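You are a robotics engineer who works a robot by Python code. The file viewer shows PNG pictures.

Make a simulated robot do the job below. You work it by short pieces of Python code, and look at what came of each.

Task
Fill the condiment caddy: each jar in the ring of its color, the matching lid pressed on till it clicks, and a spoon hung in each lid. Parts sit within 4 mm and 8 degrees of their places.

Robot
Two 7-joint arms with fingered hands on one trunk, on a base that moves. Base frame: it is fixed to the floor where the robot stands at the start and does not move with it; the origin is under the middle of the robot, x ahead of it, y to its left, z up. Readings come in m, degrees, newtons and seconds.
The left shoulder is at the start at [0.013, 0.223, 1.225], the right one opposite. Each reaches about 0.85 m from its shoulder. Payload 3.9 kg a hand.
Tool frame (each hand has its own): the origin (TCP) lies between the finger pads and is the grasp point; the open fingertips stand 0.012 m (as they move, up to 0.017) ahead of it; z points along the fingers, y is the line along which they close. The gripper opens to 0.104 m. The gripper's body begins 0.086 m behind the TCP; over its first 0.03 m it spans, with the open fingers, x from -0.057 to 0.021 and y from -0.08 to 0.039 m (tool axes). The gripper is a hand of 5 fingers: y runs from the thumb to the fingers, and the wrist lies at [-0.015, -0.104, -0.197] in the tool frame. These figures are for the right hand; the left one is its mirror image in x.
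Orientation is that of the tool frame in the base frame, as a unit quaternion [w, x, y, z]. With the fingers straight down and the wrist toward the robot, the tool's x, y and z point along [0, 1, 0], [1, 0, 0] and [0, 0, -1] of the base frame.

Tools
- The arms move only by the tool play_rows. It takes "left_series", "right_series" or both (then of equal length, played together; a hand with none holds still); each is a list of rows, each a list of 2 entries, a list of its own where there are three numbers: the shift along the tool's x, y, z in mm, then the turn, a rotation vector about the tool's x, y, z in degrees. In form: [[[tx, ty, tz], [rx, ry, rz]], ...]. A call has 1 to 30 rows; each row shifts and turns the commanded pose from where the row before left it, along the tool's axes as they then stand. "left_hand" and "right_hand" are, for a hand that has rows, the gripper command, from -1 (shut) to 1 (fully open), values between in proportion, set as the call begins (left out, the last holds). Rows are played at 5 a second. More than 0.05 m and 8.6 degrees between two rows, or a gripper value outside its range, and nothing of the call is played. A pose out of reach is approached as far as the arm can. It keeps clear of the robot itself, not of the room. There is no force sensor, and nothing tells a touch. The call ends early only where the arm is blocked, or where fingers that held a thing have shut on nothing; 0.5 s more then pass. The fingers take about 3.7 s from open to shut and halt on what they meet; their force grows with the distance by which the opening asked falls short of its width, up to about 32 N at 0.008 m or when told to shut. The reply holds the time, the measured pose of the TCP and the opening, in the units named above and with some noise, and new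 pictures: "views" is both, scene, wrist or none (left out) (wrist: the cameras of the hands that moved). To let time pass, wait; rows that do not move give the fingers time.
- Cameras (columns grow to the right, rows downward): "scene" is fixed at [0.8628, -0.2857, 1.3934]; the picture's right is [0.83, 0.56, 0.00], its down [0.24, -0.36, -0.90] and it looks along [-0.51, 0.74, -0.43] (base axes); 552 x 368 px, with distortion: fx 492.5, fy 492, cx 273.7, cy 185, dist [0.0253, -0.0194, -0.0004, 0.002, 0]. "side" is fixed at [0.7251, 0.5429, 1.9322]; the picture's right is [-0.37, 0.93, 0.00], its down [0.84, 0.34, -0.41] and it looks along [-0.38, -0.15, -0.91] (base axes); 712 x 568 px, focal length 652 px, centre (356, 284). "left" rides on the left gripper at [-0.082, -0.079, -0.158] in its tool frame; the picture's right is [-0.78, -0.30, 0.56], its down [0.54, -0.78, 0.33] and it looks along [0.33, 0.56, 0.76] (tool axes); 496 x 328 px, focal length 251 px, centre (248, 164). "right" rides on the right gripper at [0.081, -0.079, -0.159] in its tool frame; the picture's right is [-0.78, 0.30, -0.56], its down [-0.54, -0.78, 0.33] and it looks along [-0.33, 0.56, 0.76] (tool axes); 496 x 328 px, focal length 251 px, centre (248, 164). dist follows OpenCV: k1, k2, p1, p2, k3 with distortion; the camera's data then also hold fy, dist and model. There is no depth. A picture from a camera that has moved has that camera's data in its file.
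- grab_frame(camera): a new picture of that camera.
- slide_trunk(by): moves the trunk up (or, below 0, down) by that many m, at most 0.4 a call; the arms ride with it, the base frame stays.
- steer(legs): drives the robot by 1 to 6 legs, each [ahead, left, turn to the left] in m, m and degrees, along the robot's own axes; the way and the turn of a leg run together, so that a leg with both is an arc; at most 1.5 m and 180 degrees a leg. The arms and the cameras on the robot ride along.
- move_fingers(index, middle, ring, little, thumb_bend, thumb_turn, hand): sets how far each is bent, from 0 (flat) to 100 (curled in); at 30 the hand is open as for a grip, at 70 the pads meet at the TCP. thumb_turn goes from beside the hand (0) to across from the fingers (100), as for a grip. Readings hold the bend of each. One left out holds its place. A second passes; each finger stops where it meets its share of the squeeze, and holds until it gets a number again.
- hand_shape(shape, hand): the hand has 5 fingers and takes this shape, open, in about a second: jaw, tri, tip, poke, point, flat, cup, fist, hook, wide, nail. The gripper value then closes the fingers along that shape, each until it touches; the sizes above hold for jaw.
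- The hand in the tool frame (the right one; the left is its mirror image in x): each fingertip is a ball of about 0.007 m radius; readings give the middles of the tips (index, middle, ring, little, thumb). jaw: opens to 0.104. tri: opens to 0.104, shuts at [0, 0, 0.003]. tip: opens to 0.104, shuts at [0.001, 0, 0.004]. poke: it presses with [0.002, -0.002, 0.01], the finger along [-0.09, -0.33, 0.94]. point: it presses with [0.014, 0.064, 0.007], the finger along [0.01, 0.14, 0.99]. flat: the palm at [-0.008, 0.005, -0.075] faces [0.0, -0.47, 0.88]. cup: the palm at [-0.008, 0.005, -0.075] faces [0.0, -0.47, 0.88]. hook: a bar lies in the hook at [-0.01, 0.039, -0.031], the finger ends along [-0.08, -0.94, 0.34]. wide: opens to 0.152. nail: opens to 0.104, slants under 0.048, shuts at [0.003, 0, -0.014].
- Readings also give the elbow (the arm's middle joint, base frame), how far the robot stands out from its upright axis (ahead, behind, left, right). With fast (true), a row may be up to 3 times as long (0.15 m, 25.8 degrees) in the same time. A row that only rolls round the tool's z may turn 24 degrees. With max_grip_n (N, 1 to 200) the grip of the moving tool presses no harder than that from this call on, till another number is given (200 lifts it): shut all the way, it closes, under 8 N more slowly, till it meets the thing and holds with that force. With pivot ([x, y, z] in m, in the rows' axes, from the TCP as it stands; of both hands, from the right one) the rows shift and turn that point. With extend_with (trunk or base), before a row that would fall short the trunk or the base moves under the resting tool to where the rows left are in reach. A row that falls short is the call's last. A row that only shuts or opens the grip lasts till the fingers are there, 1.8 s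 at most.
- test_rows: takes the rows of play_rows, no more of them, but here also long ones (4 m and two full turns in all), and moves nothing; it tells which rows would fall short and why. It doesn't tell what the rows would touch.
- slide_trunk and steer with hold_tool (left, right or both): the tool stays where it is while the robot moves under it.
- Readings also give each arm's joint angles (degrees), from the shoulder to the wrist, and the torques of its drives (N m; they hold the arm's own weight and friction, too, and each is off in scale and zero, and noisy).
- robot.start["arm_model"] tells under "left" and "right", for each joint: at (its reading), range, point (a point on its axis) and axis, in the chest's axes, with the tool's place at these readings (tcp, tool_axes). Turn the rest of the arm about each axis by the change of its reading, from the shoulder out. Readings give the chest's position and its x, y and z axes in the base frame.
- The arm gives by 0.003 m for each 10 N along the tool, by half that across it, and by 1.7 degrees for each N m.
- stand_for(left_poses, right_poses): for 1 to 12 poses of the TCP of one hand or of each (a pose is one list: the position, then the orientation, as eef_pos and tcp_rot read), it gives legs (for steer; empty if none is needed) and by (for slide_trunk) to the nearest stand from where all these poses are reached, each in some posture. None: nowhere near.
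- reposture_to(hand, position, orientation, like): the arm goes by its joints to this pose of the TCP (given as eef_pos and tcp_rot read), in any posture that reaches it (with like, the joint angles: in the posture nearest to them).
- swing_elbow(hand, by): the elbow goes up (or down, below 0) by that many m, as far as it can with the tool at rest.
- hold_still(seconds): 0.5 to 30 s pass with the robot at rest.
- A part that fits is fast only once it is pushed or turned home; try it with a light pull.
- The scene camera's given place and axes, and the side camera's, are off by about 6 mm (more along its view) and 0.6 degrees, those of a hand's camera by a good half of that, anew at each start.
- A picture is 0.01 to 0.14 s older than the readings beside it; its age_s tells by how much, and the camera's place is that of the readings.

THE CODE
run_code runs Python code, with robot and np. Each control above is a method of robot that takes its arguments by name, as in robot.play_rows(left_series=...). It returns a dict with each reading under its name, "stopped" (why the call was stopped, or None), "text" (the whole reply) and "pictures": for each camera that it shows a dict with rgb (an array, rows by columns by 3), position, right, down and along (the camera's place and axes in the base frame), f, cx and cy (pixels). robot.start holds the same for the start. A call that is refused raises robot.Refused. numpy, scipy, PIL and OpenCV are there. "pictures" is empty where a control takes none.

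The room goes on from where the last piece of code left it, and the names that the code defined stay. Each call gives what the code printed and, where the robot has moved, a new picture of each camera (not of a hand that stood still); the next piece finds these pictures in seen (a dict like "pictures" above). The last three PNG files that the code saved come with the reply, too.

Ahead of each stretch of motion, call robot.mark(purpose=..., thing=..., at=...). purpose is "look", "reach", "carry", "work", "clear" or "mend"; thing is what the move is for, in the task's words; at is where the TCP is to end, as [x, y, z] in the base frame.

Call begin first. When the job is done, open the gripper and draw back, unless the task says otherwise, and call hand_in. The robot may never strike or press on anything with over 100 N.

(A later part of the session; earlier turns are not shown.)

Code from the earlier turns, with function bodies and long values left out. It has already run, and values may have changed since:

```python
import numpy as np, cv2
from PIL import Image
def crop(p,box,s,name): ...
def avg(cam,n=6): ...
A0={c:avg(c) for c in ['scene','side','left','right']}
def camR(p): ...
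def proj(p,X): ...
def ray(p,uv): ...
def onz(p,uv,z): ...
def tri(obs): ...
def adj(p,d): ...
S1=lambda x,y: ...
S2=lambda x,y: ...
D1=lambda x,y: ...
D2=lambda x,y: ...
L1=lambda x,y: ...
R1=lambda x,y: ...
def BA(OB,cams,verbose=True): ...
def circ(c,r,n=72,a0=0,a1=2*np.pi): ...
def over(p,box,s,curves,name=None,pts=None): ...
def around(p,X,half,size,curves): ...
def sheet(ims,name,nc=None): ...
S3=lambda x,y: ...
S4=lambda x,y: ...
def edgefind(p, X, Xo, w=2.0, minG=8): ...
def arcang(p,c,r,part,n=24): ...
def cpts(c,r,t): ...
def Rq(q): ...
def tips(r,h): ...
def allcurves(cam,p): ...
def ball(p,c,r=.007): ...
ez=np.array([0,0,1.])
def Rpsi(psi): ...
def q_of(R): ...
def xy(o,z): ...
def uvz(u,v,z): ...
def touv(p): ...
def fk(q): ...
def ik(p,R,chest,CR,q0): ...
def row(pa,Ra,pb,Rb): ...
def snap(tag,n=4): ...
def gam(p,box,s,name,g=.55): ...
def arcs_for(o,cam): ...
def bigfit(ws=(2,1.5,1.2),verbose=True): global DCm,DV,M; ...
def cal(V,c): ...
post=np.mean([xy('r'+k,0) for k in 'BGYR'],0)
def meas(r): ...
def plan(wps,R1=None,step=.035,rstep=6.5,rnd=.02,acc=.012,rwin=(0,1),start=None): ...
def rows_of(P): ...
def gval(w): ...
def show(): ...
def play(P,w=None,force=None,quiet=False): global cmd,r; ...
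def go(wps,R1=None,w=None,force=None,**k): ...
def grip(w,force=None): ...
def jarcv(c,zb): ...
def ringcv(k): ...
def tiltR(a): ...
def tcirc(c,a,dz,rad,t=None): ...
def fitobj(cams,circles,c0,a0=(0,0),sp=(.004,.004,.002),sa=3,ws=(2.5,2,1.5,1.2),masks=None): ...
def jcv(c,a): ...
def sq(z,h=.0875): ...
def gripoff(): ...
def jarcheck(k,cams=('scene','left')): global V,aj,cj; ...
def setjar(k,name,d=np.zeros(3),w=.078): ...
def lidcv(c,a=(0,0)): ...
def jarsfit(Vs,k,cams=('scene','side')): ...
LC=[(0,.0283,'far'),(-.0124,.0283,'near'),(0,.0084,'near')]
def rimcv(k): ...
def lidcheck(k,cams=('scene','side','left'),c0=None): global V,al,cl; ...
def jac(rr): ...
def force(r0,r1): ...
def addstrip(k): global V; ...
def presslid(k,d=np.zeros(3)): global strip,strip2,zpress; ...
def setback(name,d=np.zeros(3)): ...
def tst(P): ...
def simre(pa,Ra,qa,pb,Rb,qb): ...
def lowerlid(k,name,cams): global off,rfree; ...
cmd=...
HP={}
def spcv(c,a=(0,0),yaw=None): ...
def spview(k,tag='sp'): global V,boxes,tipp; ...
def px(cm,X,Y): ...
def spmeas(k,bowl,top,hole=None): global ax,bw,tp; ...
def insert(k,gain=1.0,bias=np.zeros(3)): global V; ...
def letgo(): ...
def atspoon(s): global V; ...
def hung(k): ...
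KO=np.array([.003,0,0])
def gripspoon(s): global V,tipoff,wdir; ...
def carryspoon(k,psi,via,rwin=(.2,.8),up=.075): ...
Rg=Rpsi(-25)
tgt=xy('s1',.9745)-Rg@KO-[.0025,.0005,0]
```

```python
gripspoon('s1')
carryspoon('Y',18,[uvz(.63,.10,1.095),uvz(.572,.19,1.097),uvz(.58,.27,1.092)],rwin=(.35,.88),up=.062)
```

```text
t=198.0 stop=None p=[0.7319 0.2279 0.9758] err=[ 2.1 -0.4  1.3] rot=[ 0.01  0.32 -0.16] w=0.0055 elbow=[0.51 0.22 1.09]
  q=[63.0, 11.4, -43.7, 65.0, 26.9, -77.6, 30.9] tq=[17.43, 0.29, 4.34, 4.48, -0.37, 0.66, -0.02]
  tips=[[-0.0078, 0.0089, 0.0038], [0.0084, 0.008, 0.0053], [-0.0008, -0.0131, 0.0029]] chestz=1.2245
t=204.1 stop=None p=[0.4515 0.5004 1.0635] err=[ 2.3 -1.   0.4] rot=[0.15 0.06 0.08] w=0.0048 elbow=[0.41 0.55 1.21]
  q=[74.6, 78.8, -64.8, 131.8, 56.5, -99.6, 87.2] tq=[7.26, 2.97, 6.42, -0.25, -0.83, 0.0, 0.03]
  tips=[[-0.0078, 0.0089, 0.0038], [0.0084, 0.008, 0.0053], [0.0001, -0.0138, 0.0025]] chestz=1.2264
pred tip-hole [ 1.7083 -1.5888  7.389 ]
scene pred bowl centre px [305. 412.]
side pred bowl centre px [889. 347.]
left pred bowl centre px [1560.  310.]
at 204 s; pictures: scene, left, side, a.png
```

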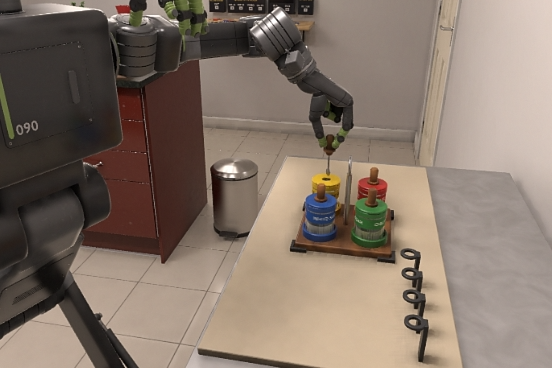

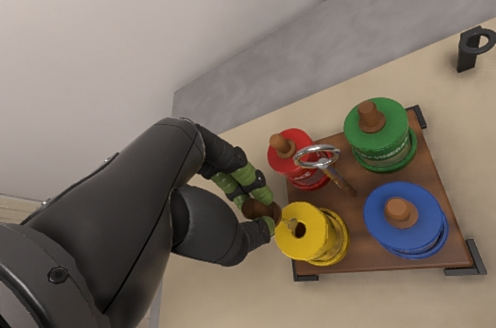

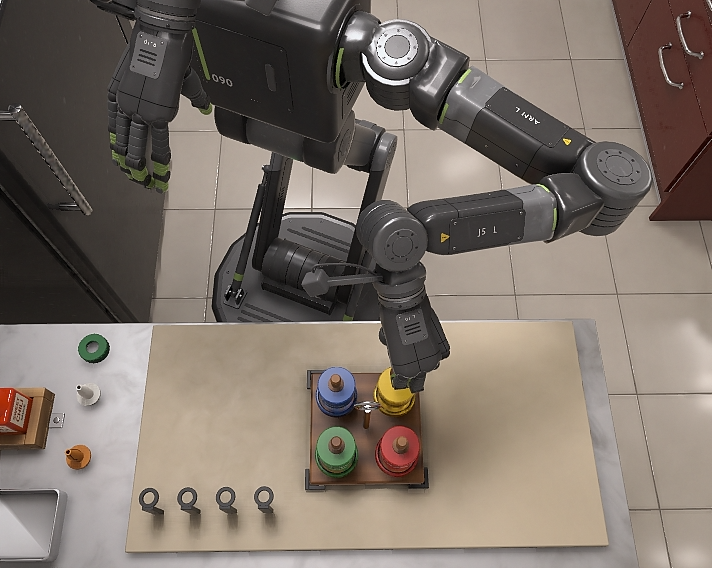

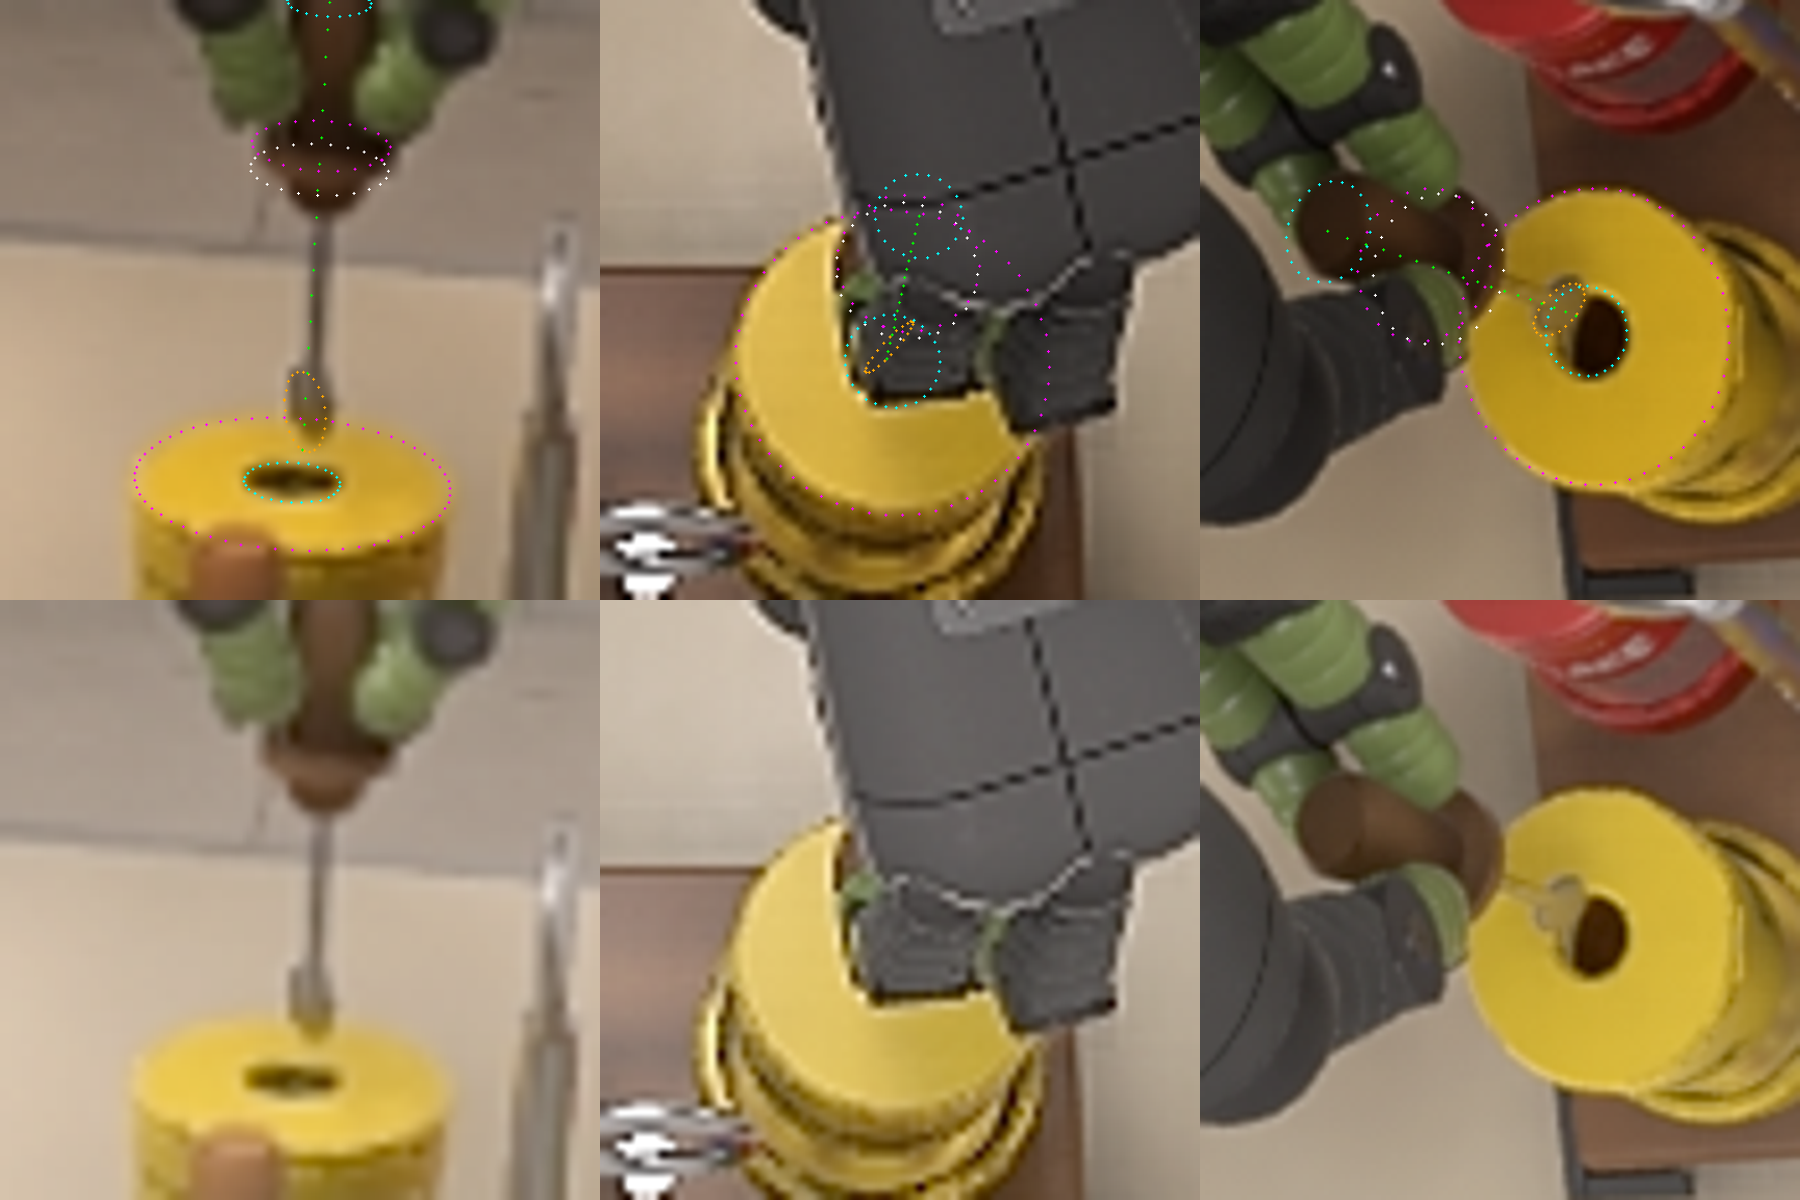

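```python
spmeas('Y',dict(left=(1561,305),scene=(312,408)),(1334,228),(1589,335))
assert np.linalg.norm((bw-HP['Y'])[:2])<.005 and ax[2]>.997
tp[2]+=.0005
insert('Y',gain=.5)
```

```text
{'left': array([ 3.5, -1.4, 14.9]), 'scene': array([ 2.7,  0.3, 14.9])} dh [0.5917 0.9085 0.    ]
tri [ 2.6561 -2.3249 15.9444]
bowl [ 3.1055 -1.3595 14.889 ] top [ 2.9024 -2.0746 92.389 ] lean [-0.1502 -0.5286]
t=206.5 stop=None p=[0.4474 0.5015 1.0022] err=[ 1.6 -0.3  1. ] rot=[-0.08 -0.18 -0.07] w=0.0048 elbow=[0.4  0.55 1.21]
  q=[66.2, 80.4, -69.5, 132.7, 47.7, -91.3, 92.3] tq=[5.93, 5.19, 5.79, 0.47, -0.88, 0.07, 0.08]
  tips=[[-0.0078, 0.0089, 0.0038], [0.0081, 0.008, 0.0049], [0.0001, -0.0138, 0.0025]] chestz=1.2264
F [-0.1 -0.4  1.1]
at 207 s; pictures: scene, left, side, a.png
```

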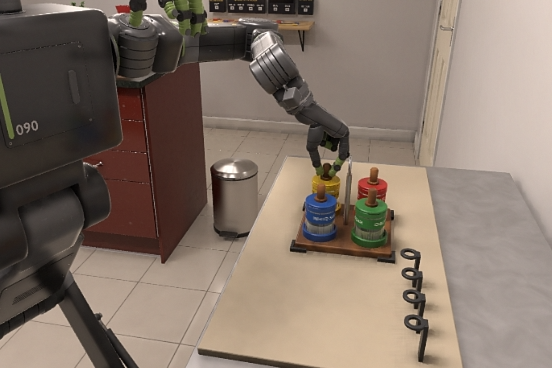

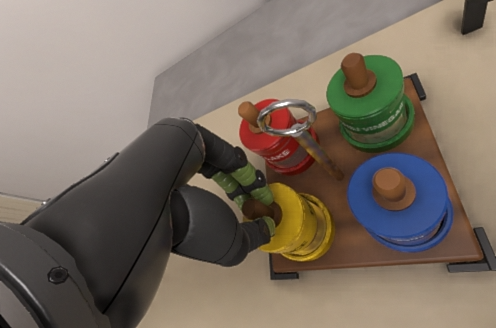

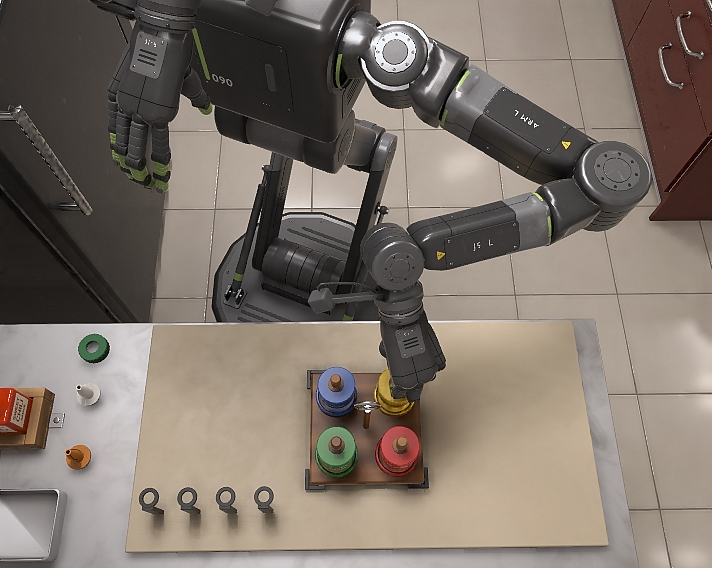

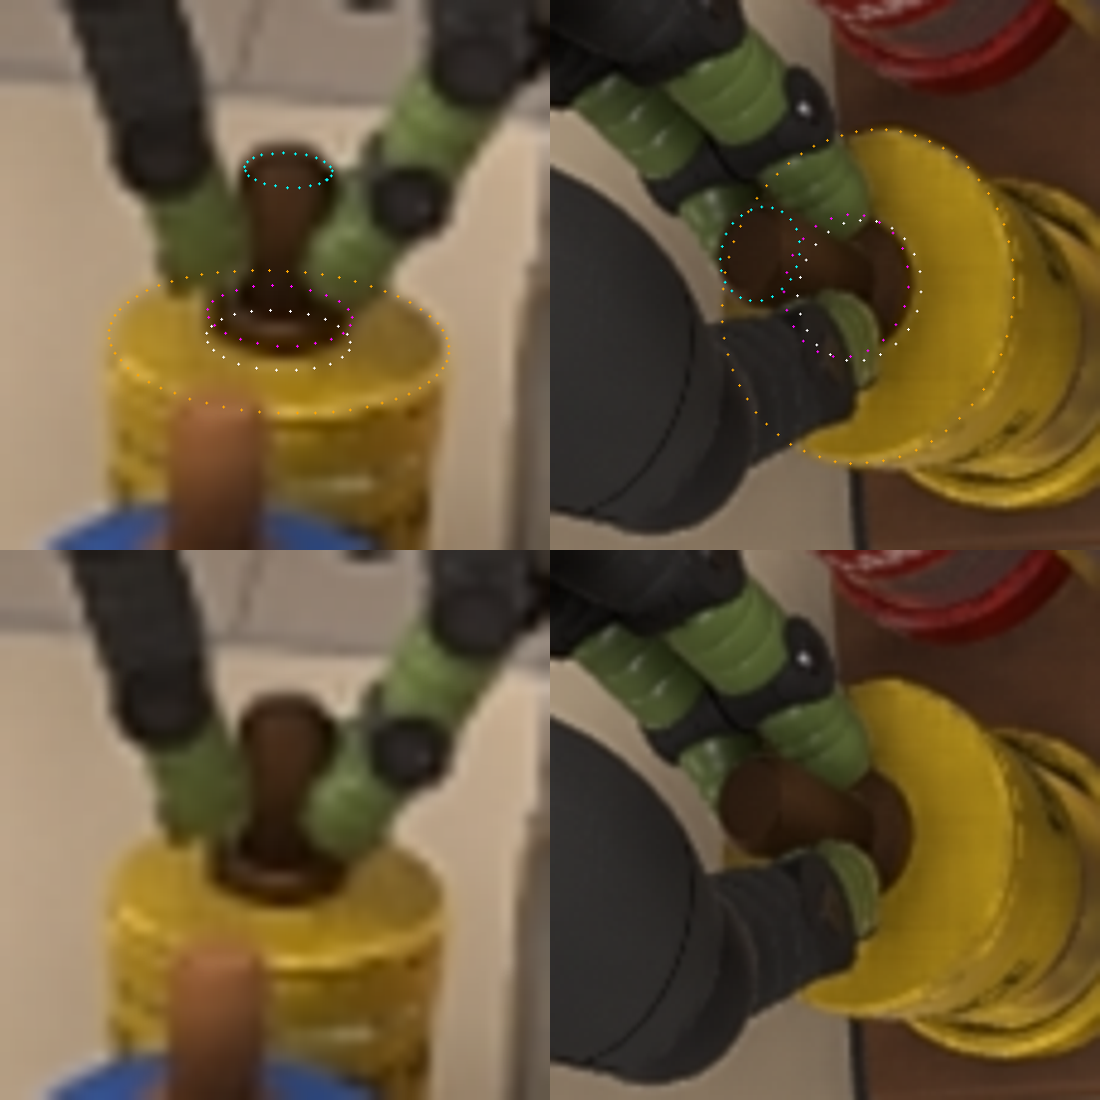

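```python
end=uvz(.57,.43,1.14)
robot.mark(purpose='clear',thing='spoon',at=list(end)); grip(.042)
go([cmd[0]+ez*.05,end],Rpsi(0),w=.104,rnd=.016,rwin=(.35,1))
V=snap('final',6)
for k in 'GRBY':
    c,a=fitobj([cal(V,x) for x in ('scene','side')],LC[:2],HP[k],sa=2,sp=(.003,.003,.002),ws=(1.5,1.2))
    print(k,'lid vs ring mm',(touv(c-xy('r'+k,0))*1000).round(1),'tilt',np.degrees(a).round(1))
cv=sum([spcv(HP[k]+ez*.031)[:2] for k in 'GRBY'],[])
sheet([over(V['scene'],(285,150,405,270),7,[]),over(V['side'],(297,358,437,498),6,[])],'a.png')
sheet([over(cal(V,'scene'),(295,155,395,255),8,cv),around(cal(V,'left'),post+ez*.97,.12,800,[])],'b.png')
d=np.abs(V['side']['rgb'].astype(int)-A0['side']['rgb']).max(2); Image.fromarray(np.clip(d*3,0,255).astype(np.uint8)).save('c.png')
```

```text
t=208.2 stop=None p=[0.4472 0.5012 1.0022] err=[ 1.4 -0.6  1. ] rot=[-0.08 -0.18 -0.07] w=0.0423 elbow=[0.4  0.55 1.21]
  q=[66.2, 80.4, -69.5, 132.8, 47.7, -91.4, 92.3] tq=[6.63, 5.27, 5.81, 0.44, -0.8, 0.0, -0.01]
  tips=[[-0.0088, 0.0281, 0.004], [0.0079, 0.0276, 0.0033], [0.0001, -0.0289, 0.0035]] chestz=1.2264
t=210.9 stop=None p=[0.3575 0.6177 1.1412] err=[-0.3 -0.2  1.2] rot=[-0.19 -0.29 -0.05] w=0.0988 elbow=[0.23 0.62 1.25]
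  q=[83.1, 113.2, -60.0, 127.3, 83.2, -77.3, 39.5] tq=[-0.14, 1.51, 5.97, -1.32, -0.55, 0.57, 0.0]
  tips=[[-0.009, 0.0581, 0.0026], [0.0081, 0.059, 0.0043], [0.0, -0.0587, 0.0026]] chestz=1.2248
G lid vs ring mm [ -1.2   1.4 978.8] tilt [ 0.1 -0.2]
R lid vs ring mm [ -0.8   1.9 978.8] tilt [-0.2 -0.3]
B lid vs ring mm [  1.1   1.3 979.2] tilt [-0.1  0.4]
Y lid vs ring mm [ -0.2   0.2 978.8] tilt [-0.1 -0.3]
at 211 s; pictures: scene, left, side, a.png, b.png, c.png
```

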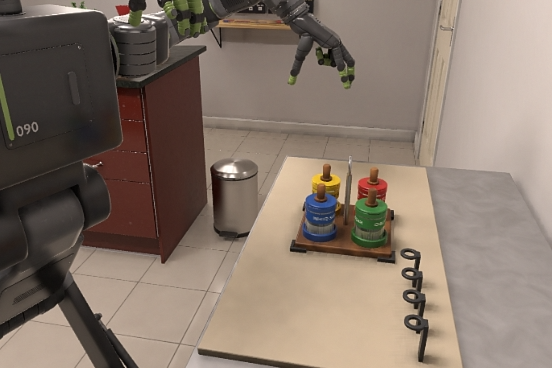

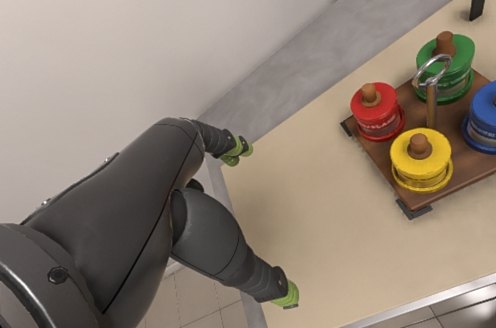

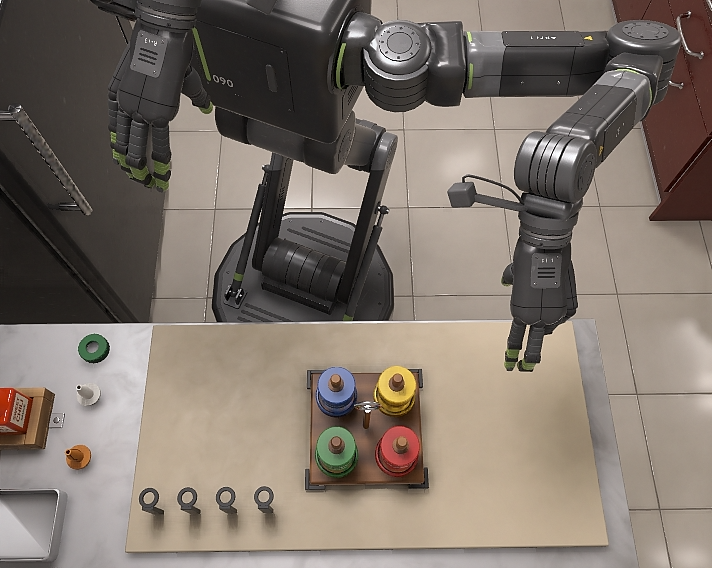

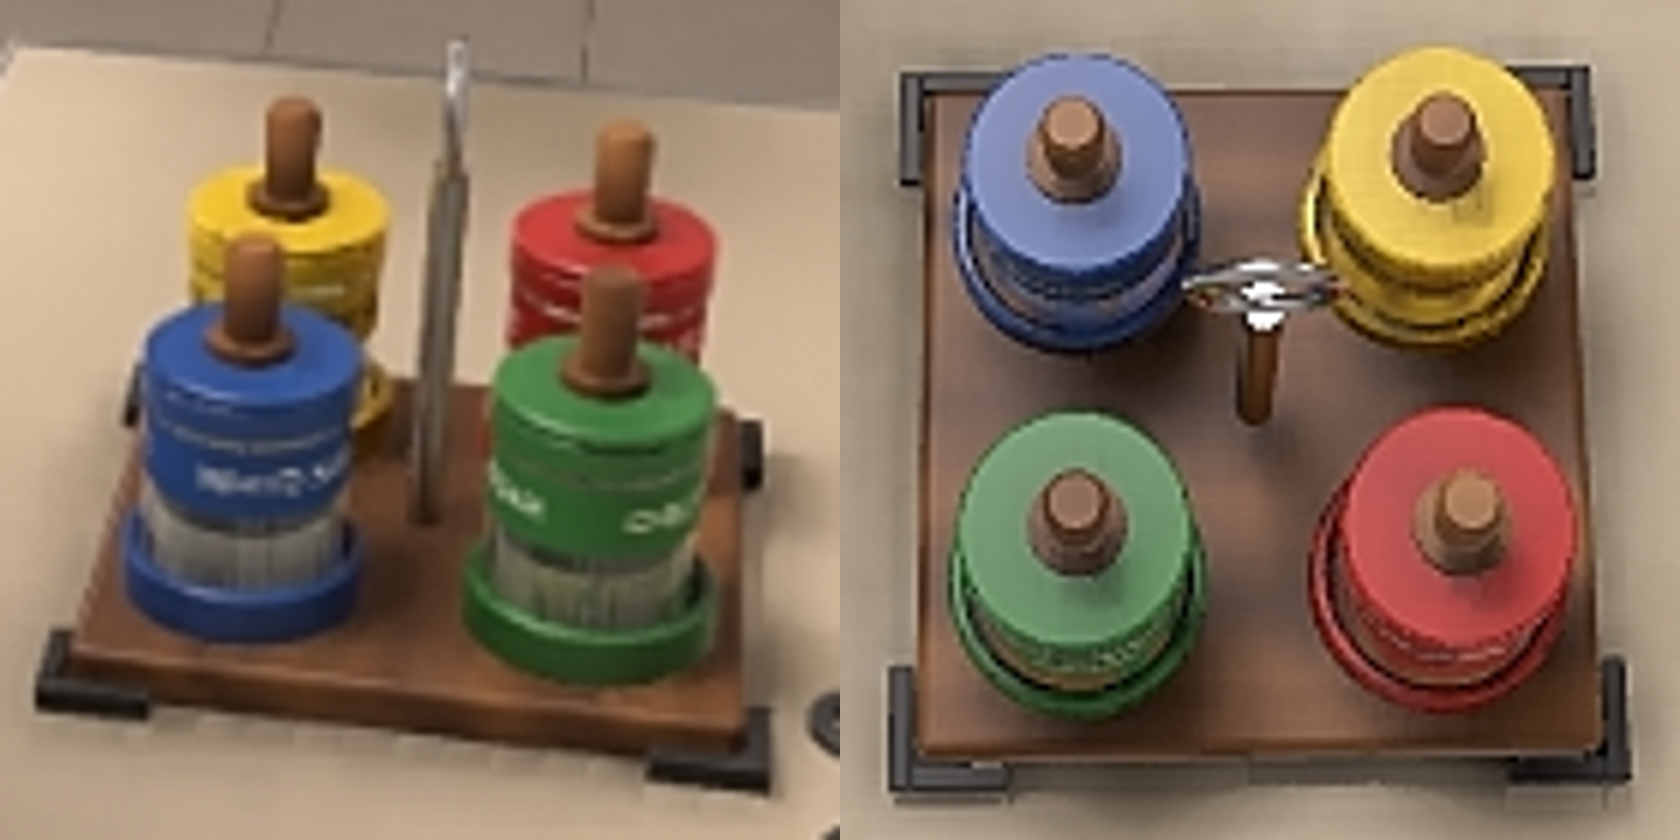

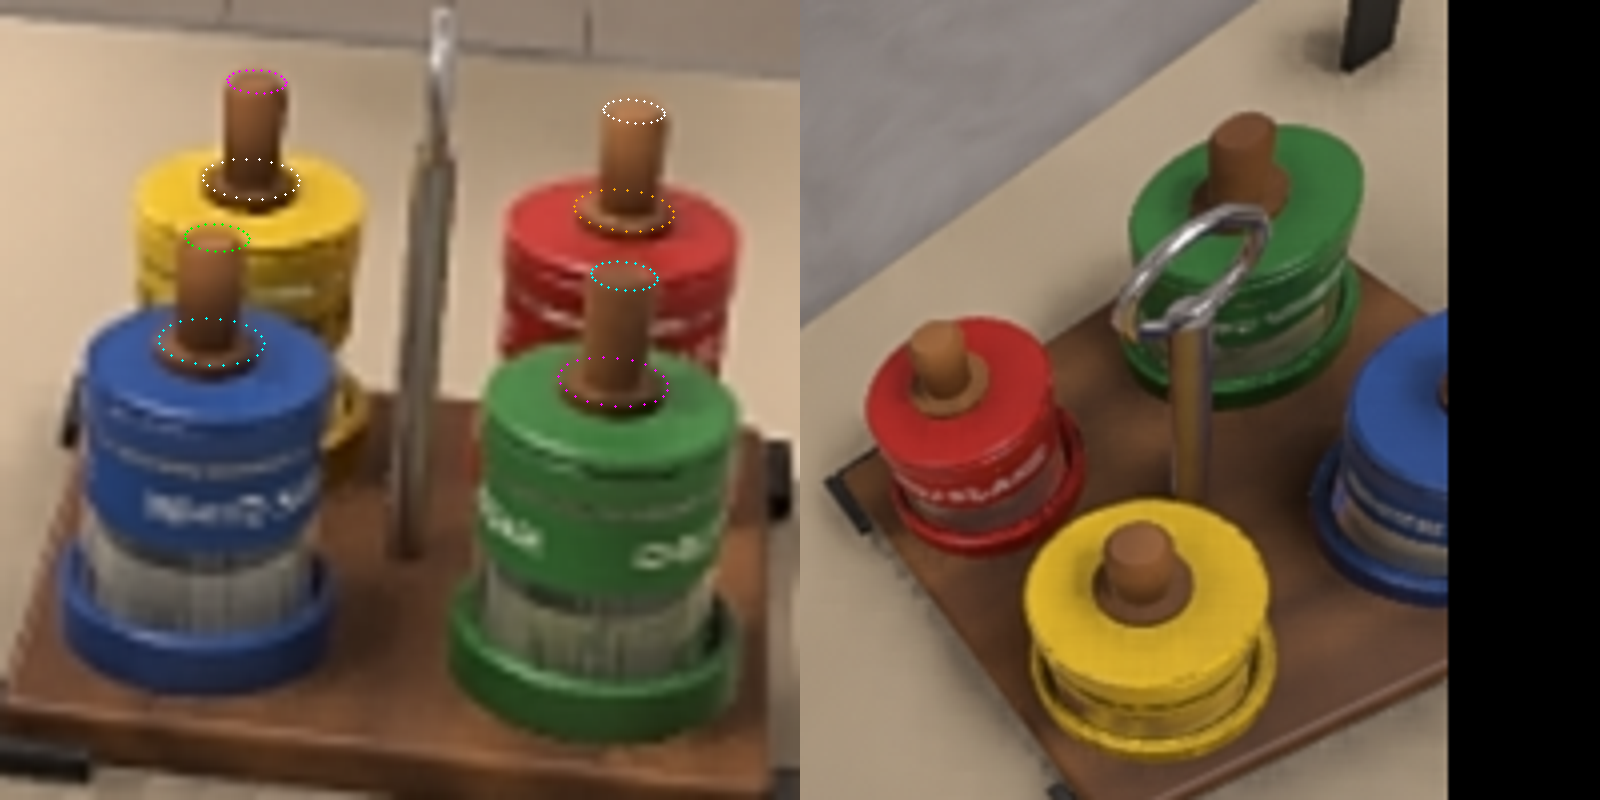

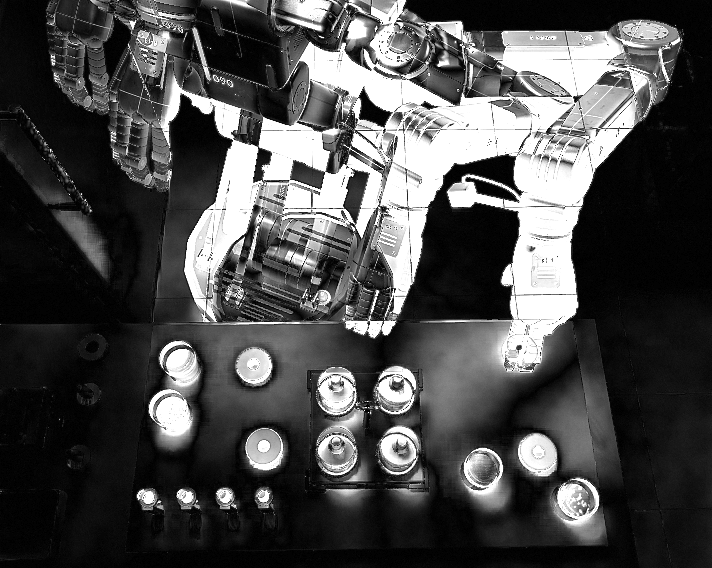

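Request:
hand_in()

```text
Handed in.
```

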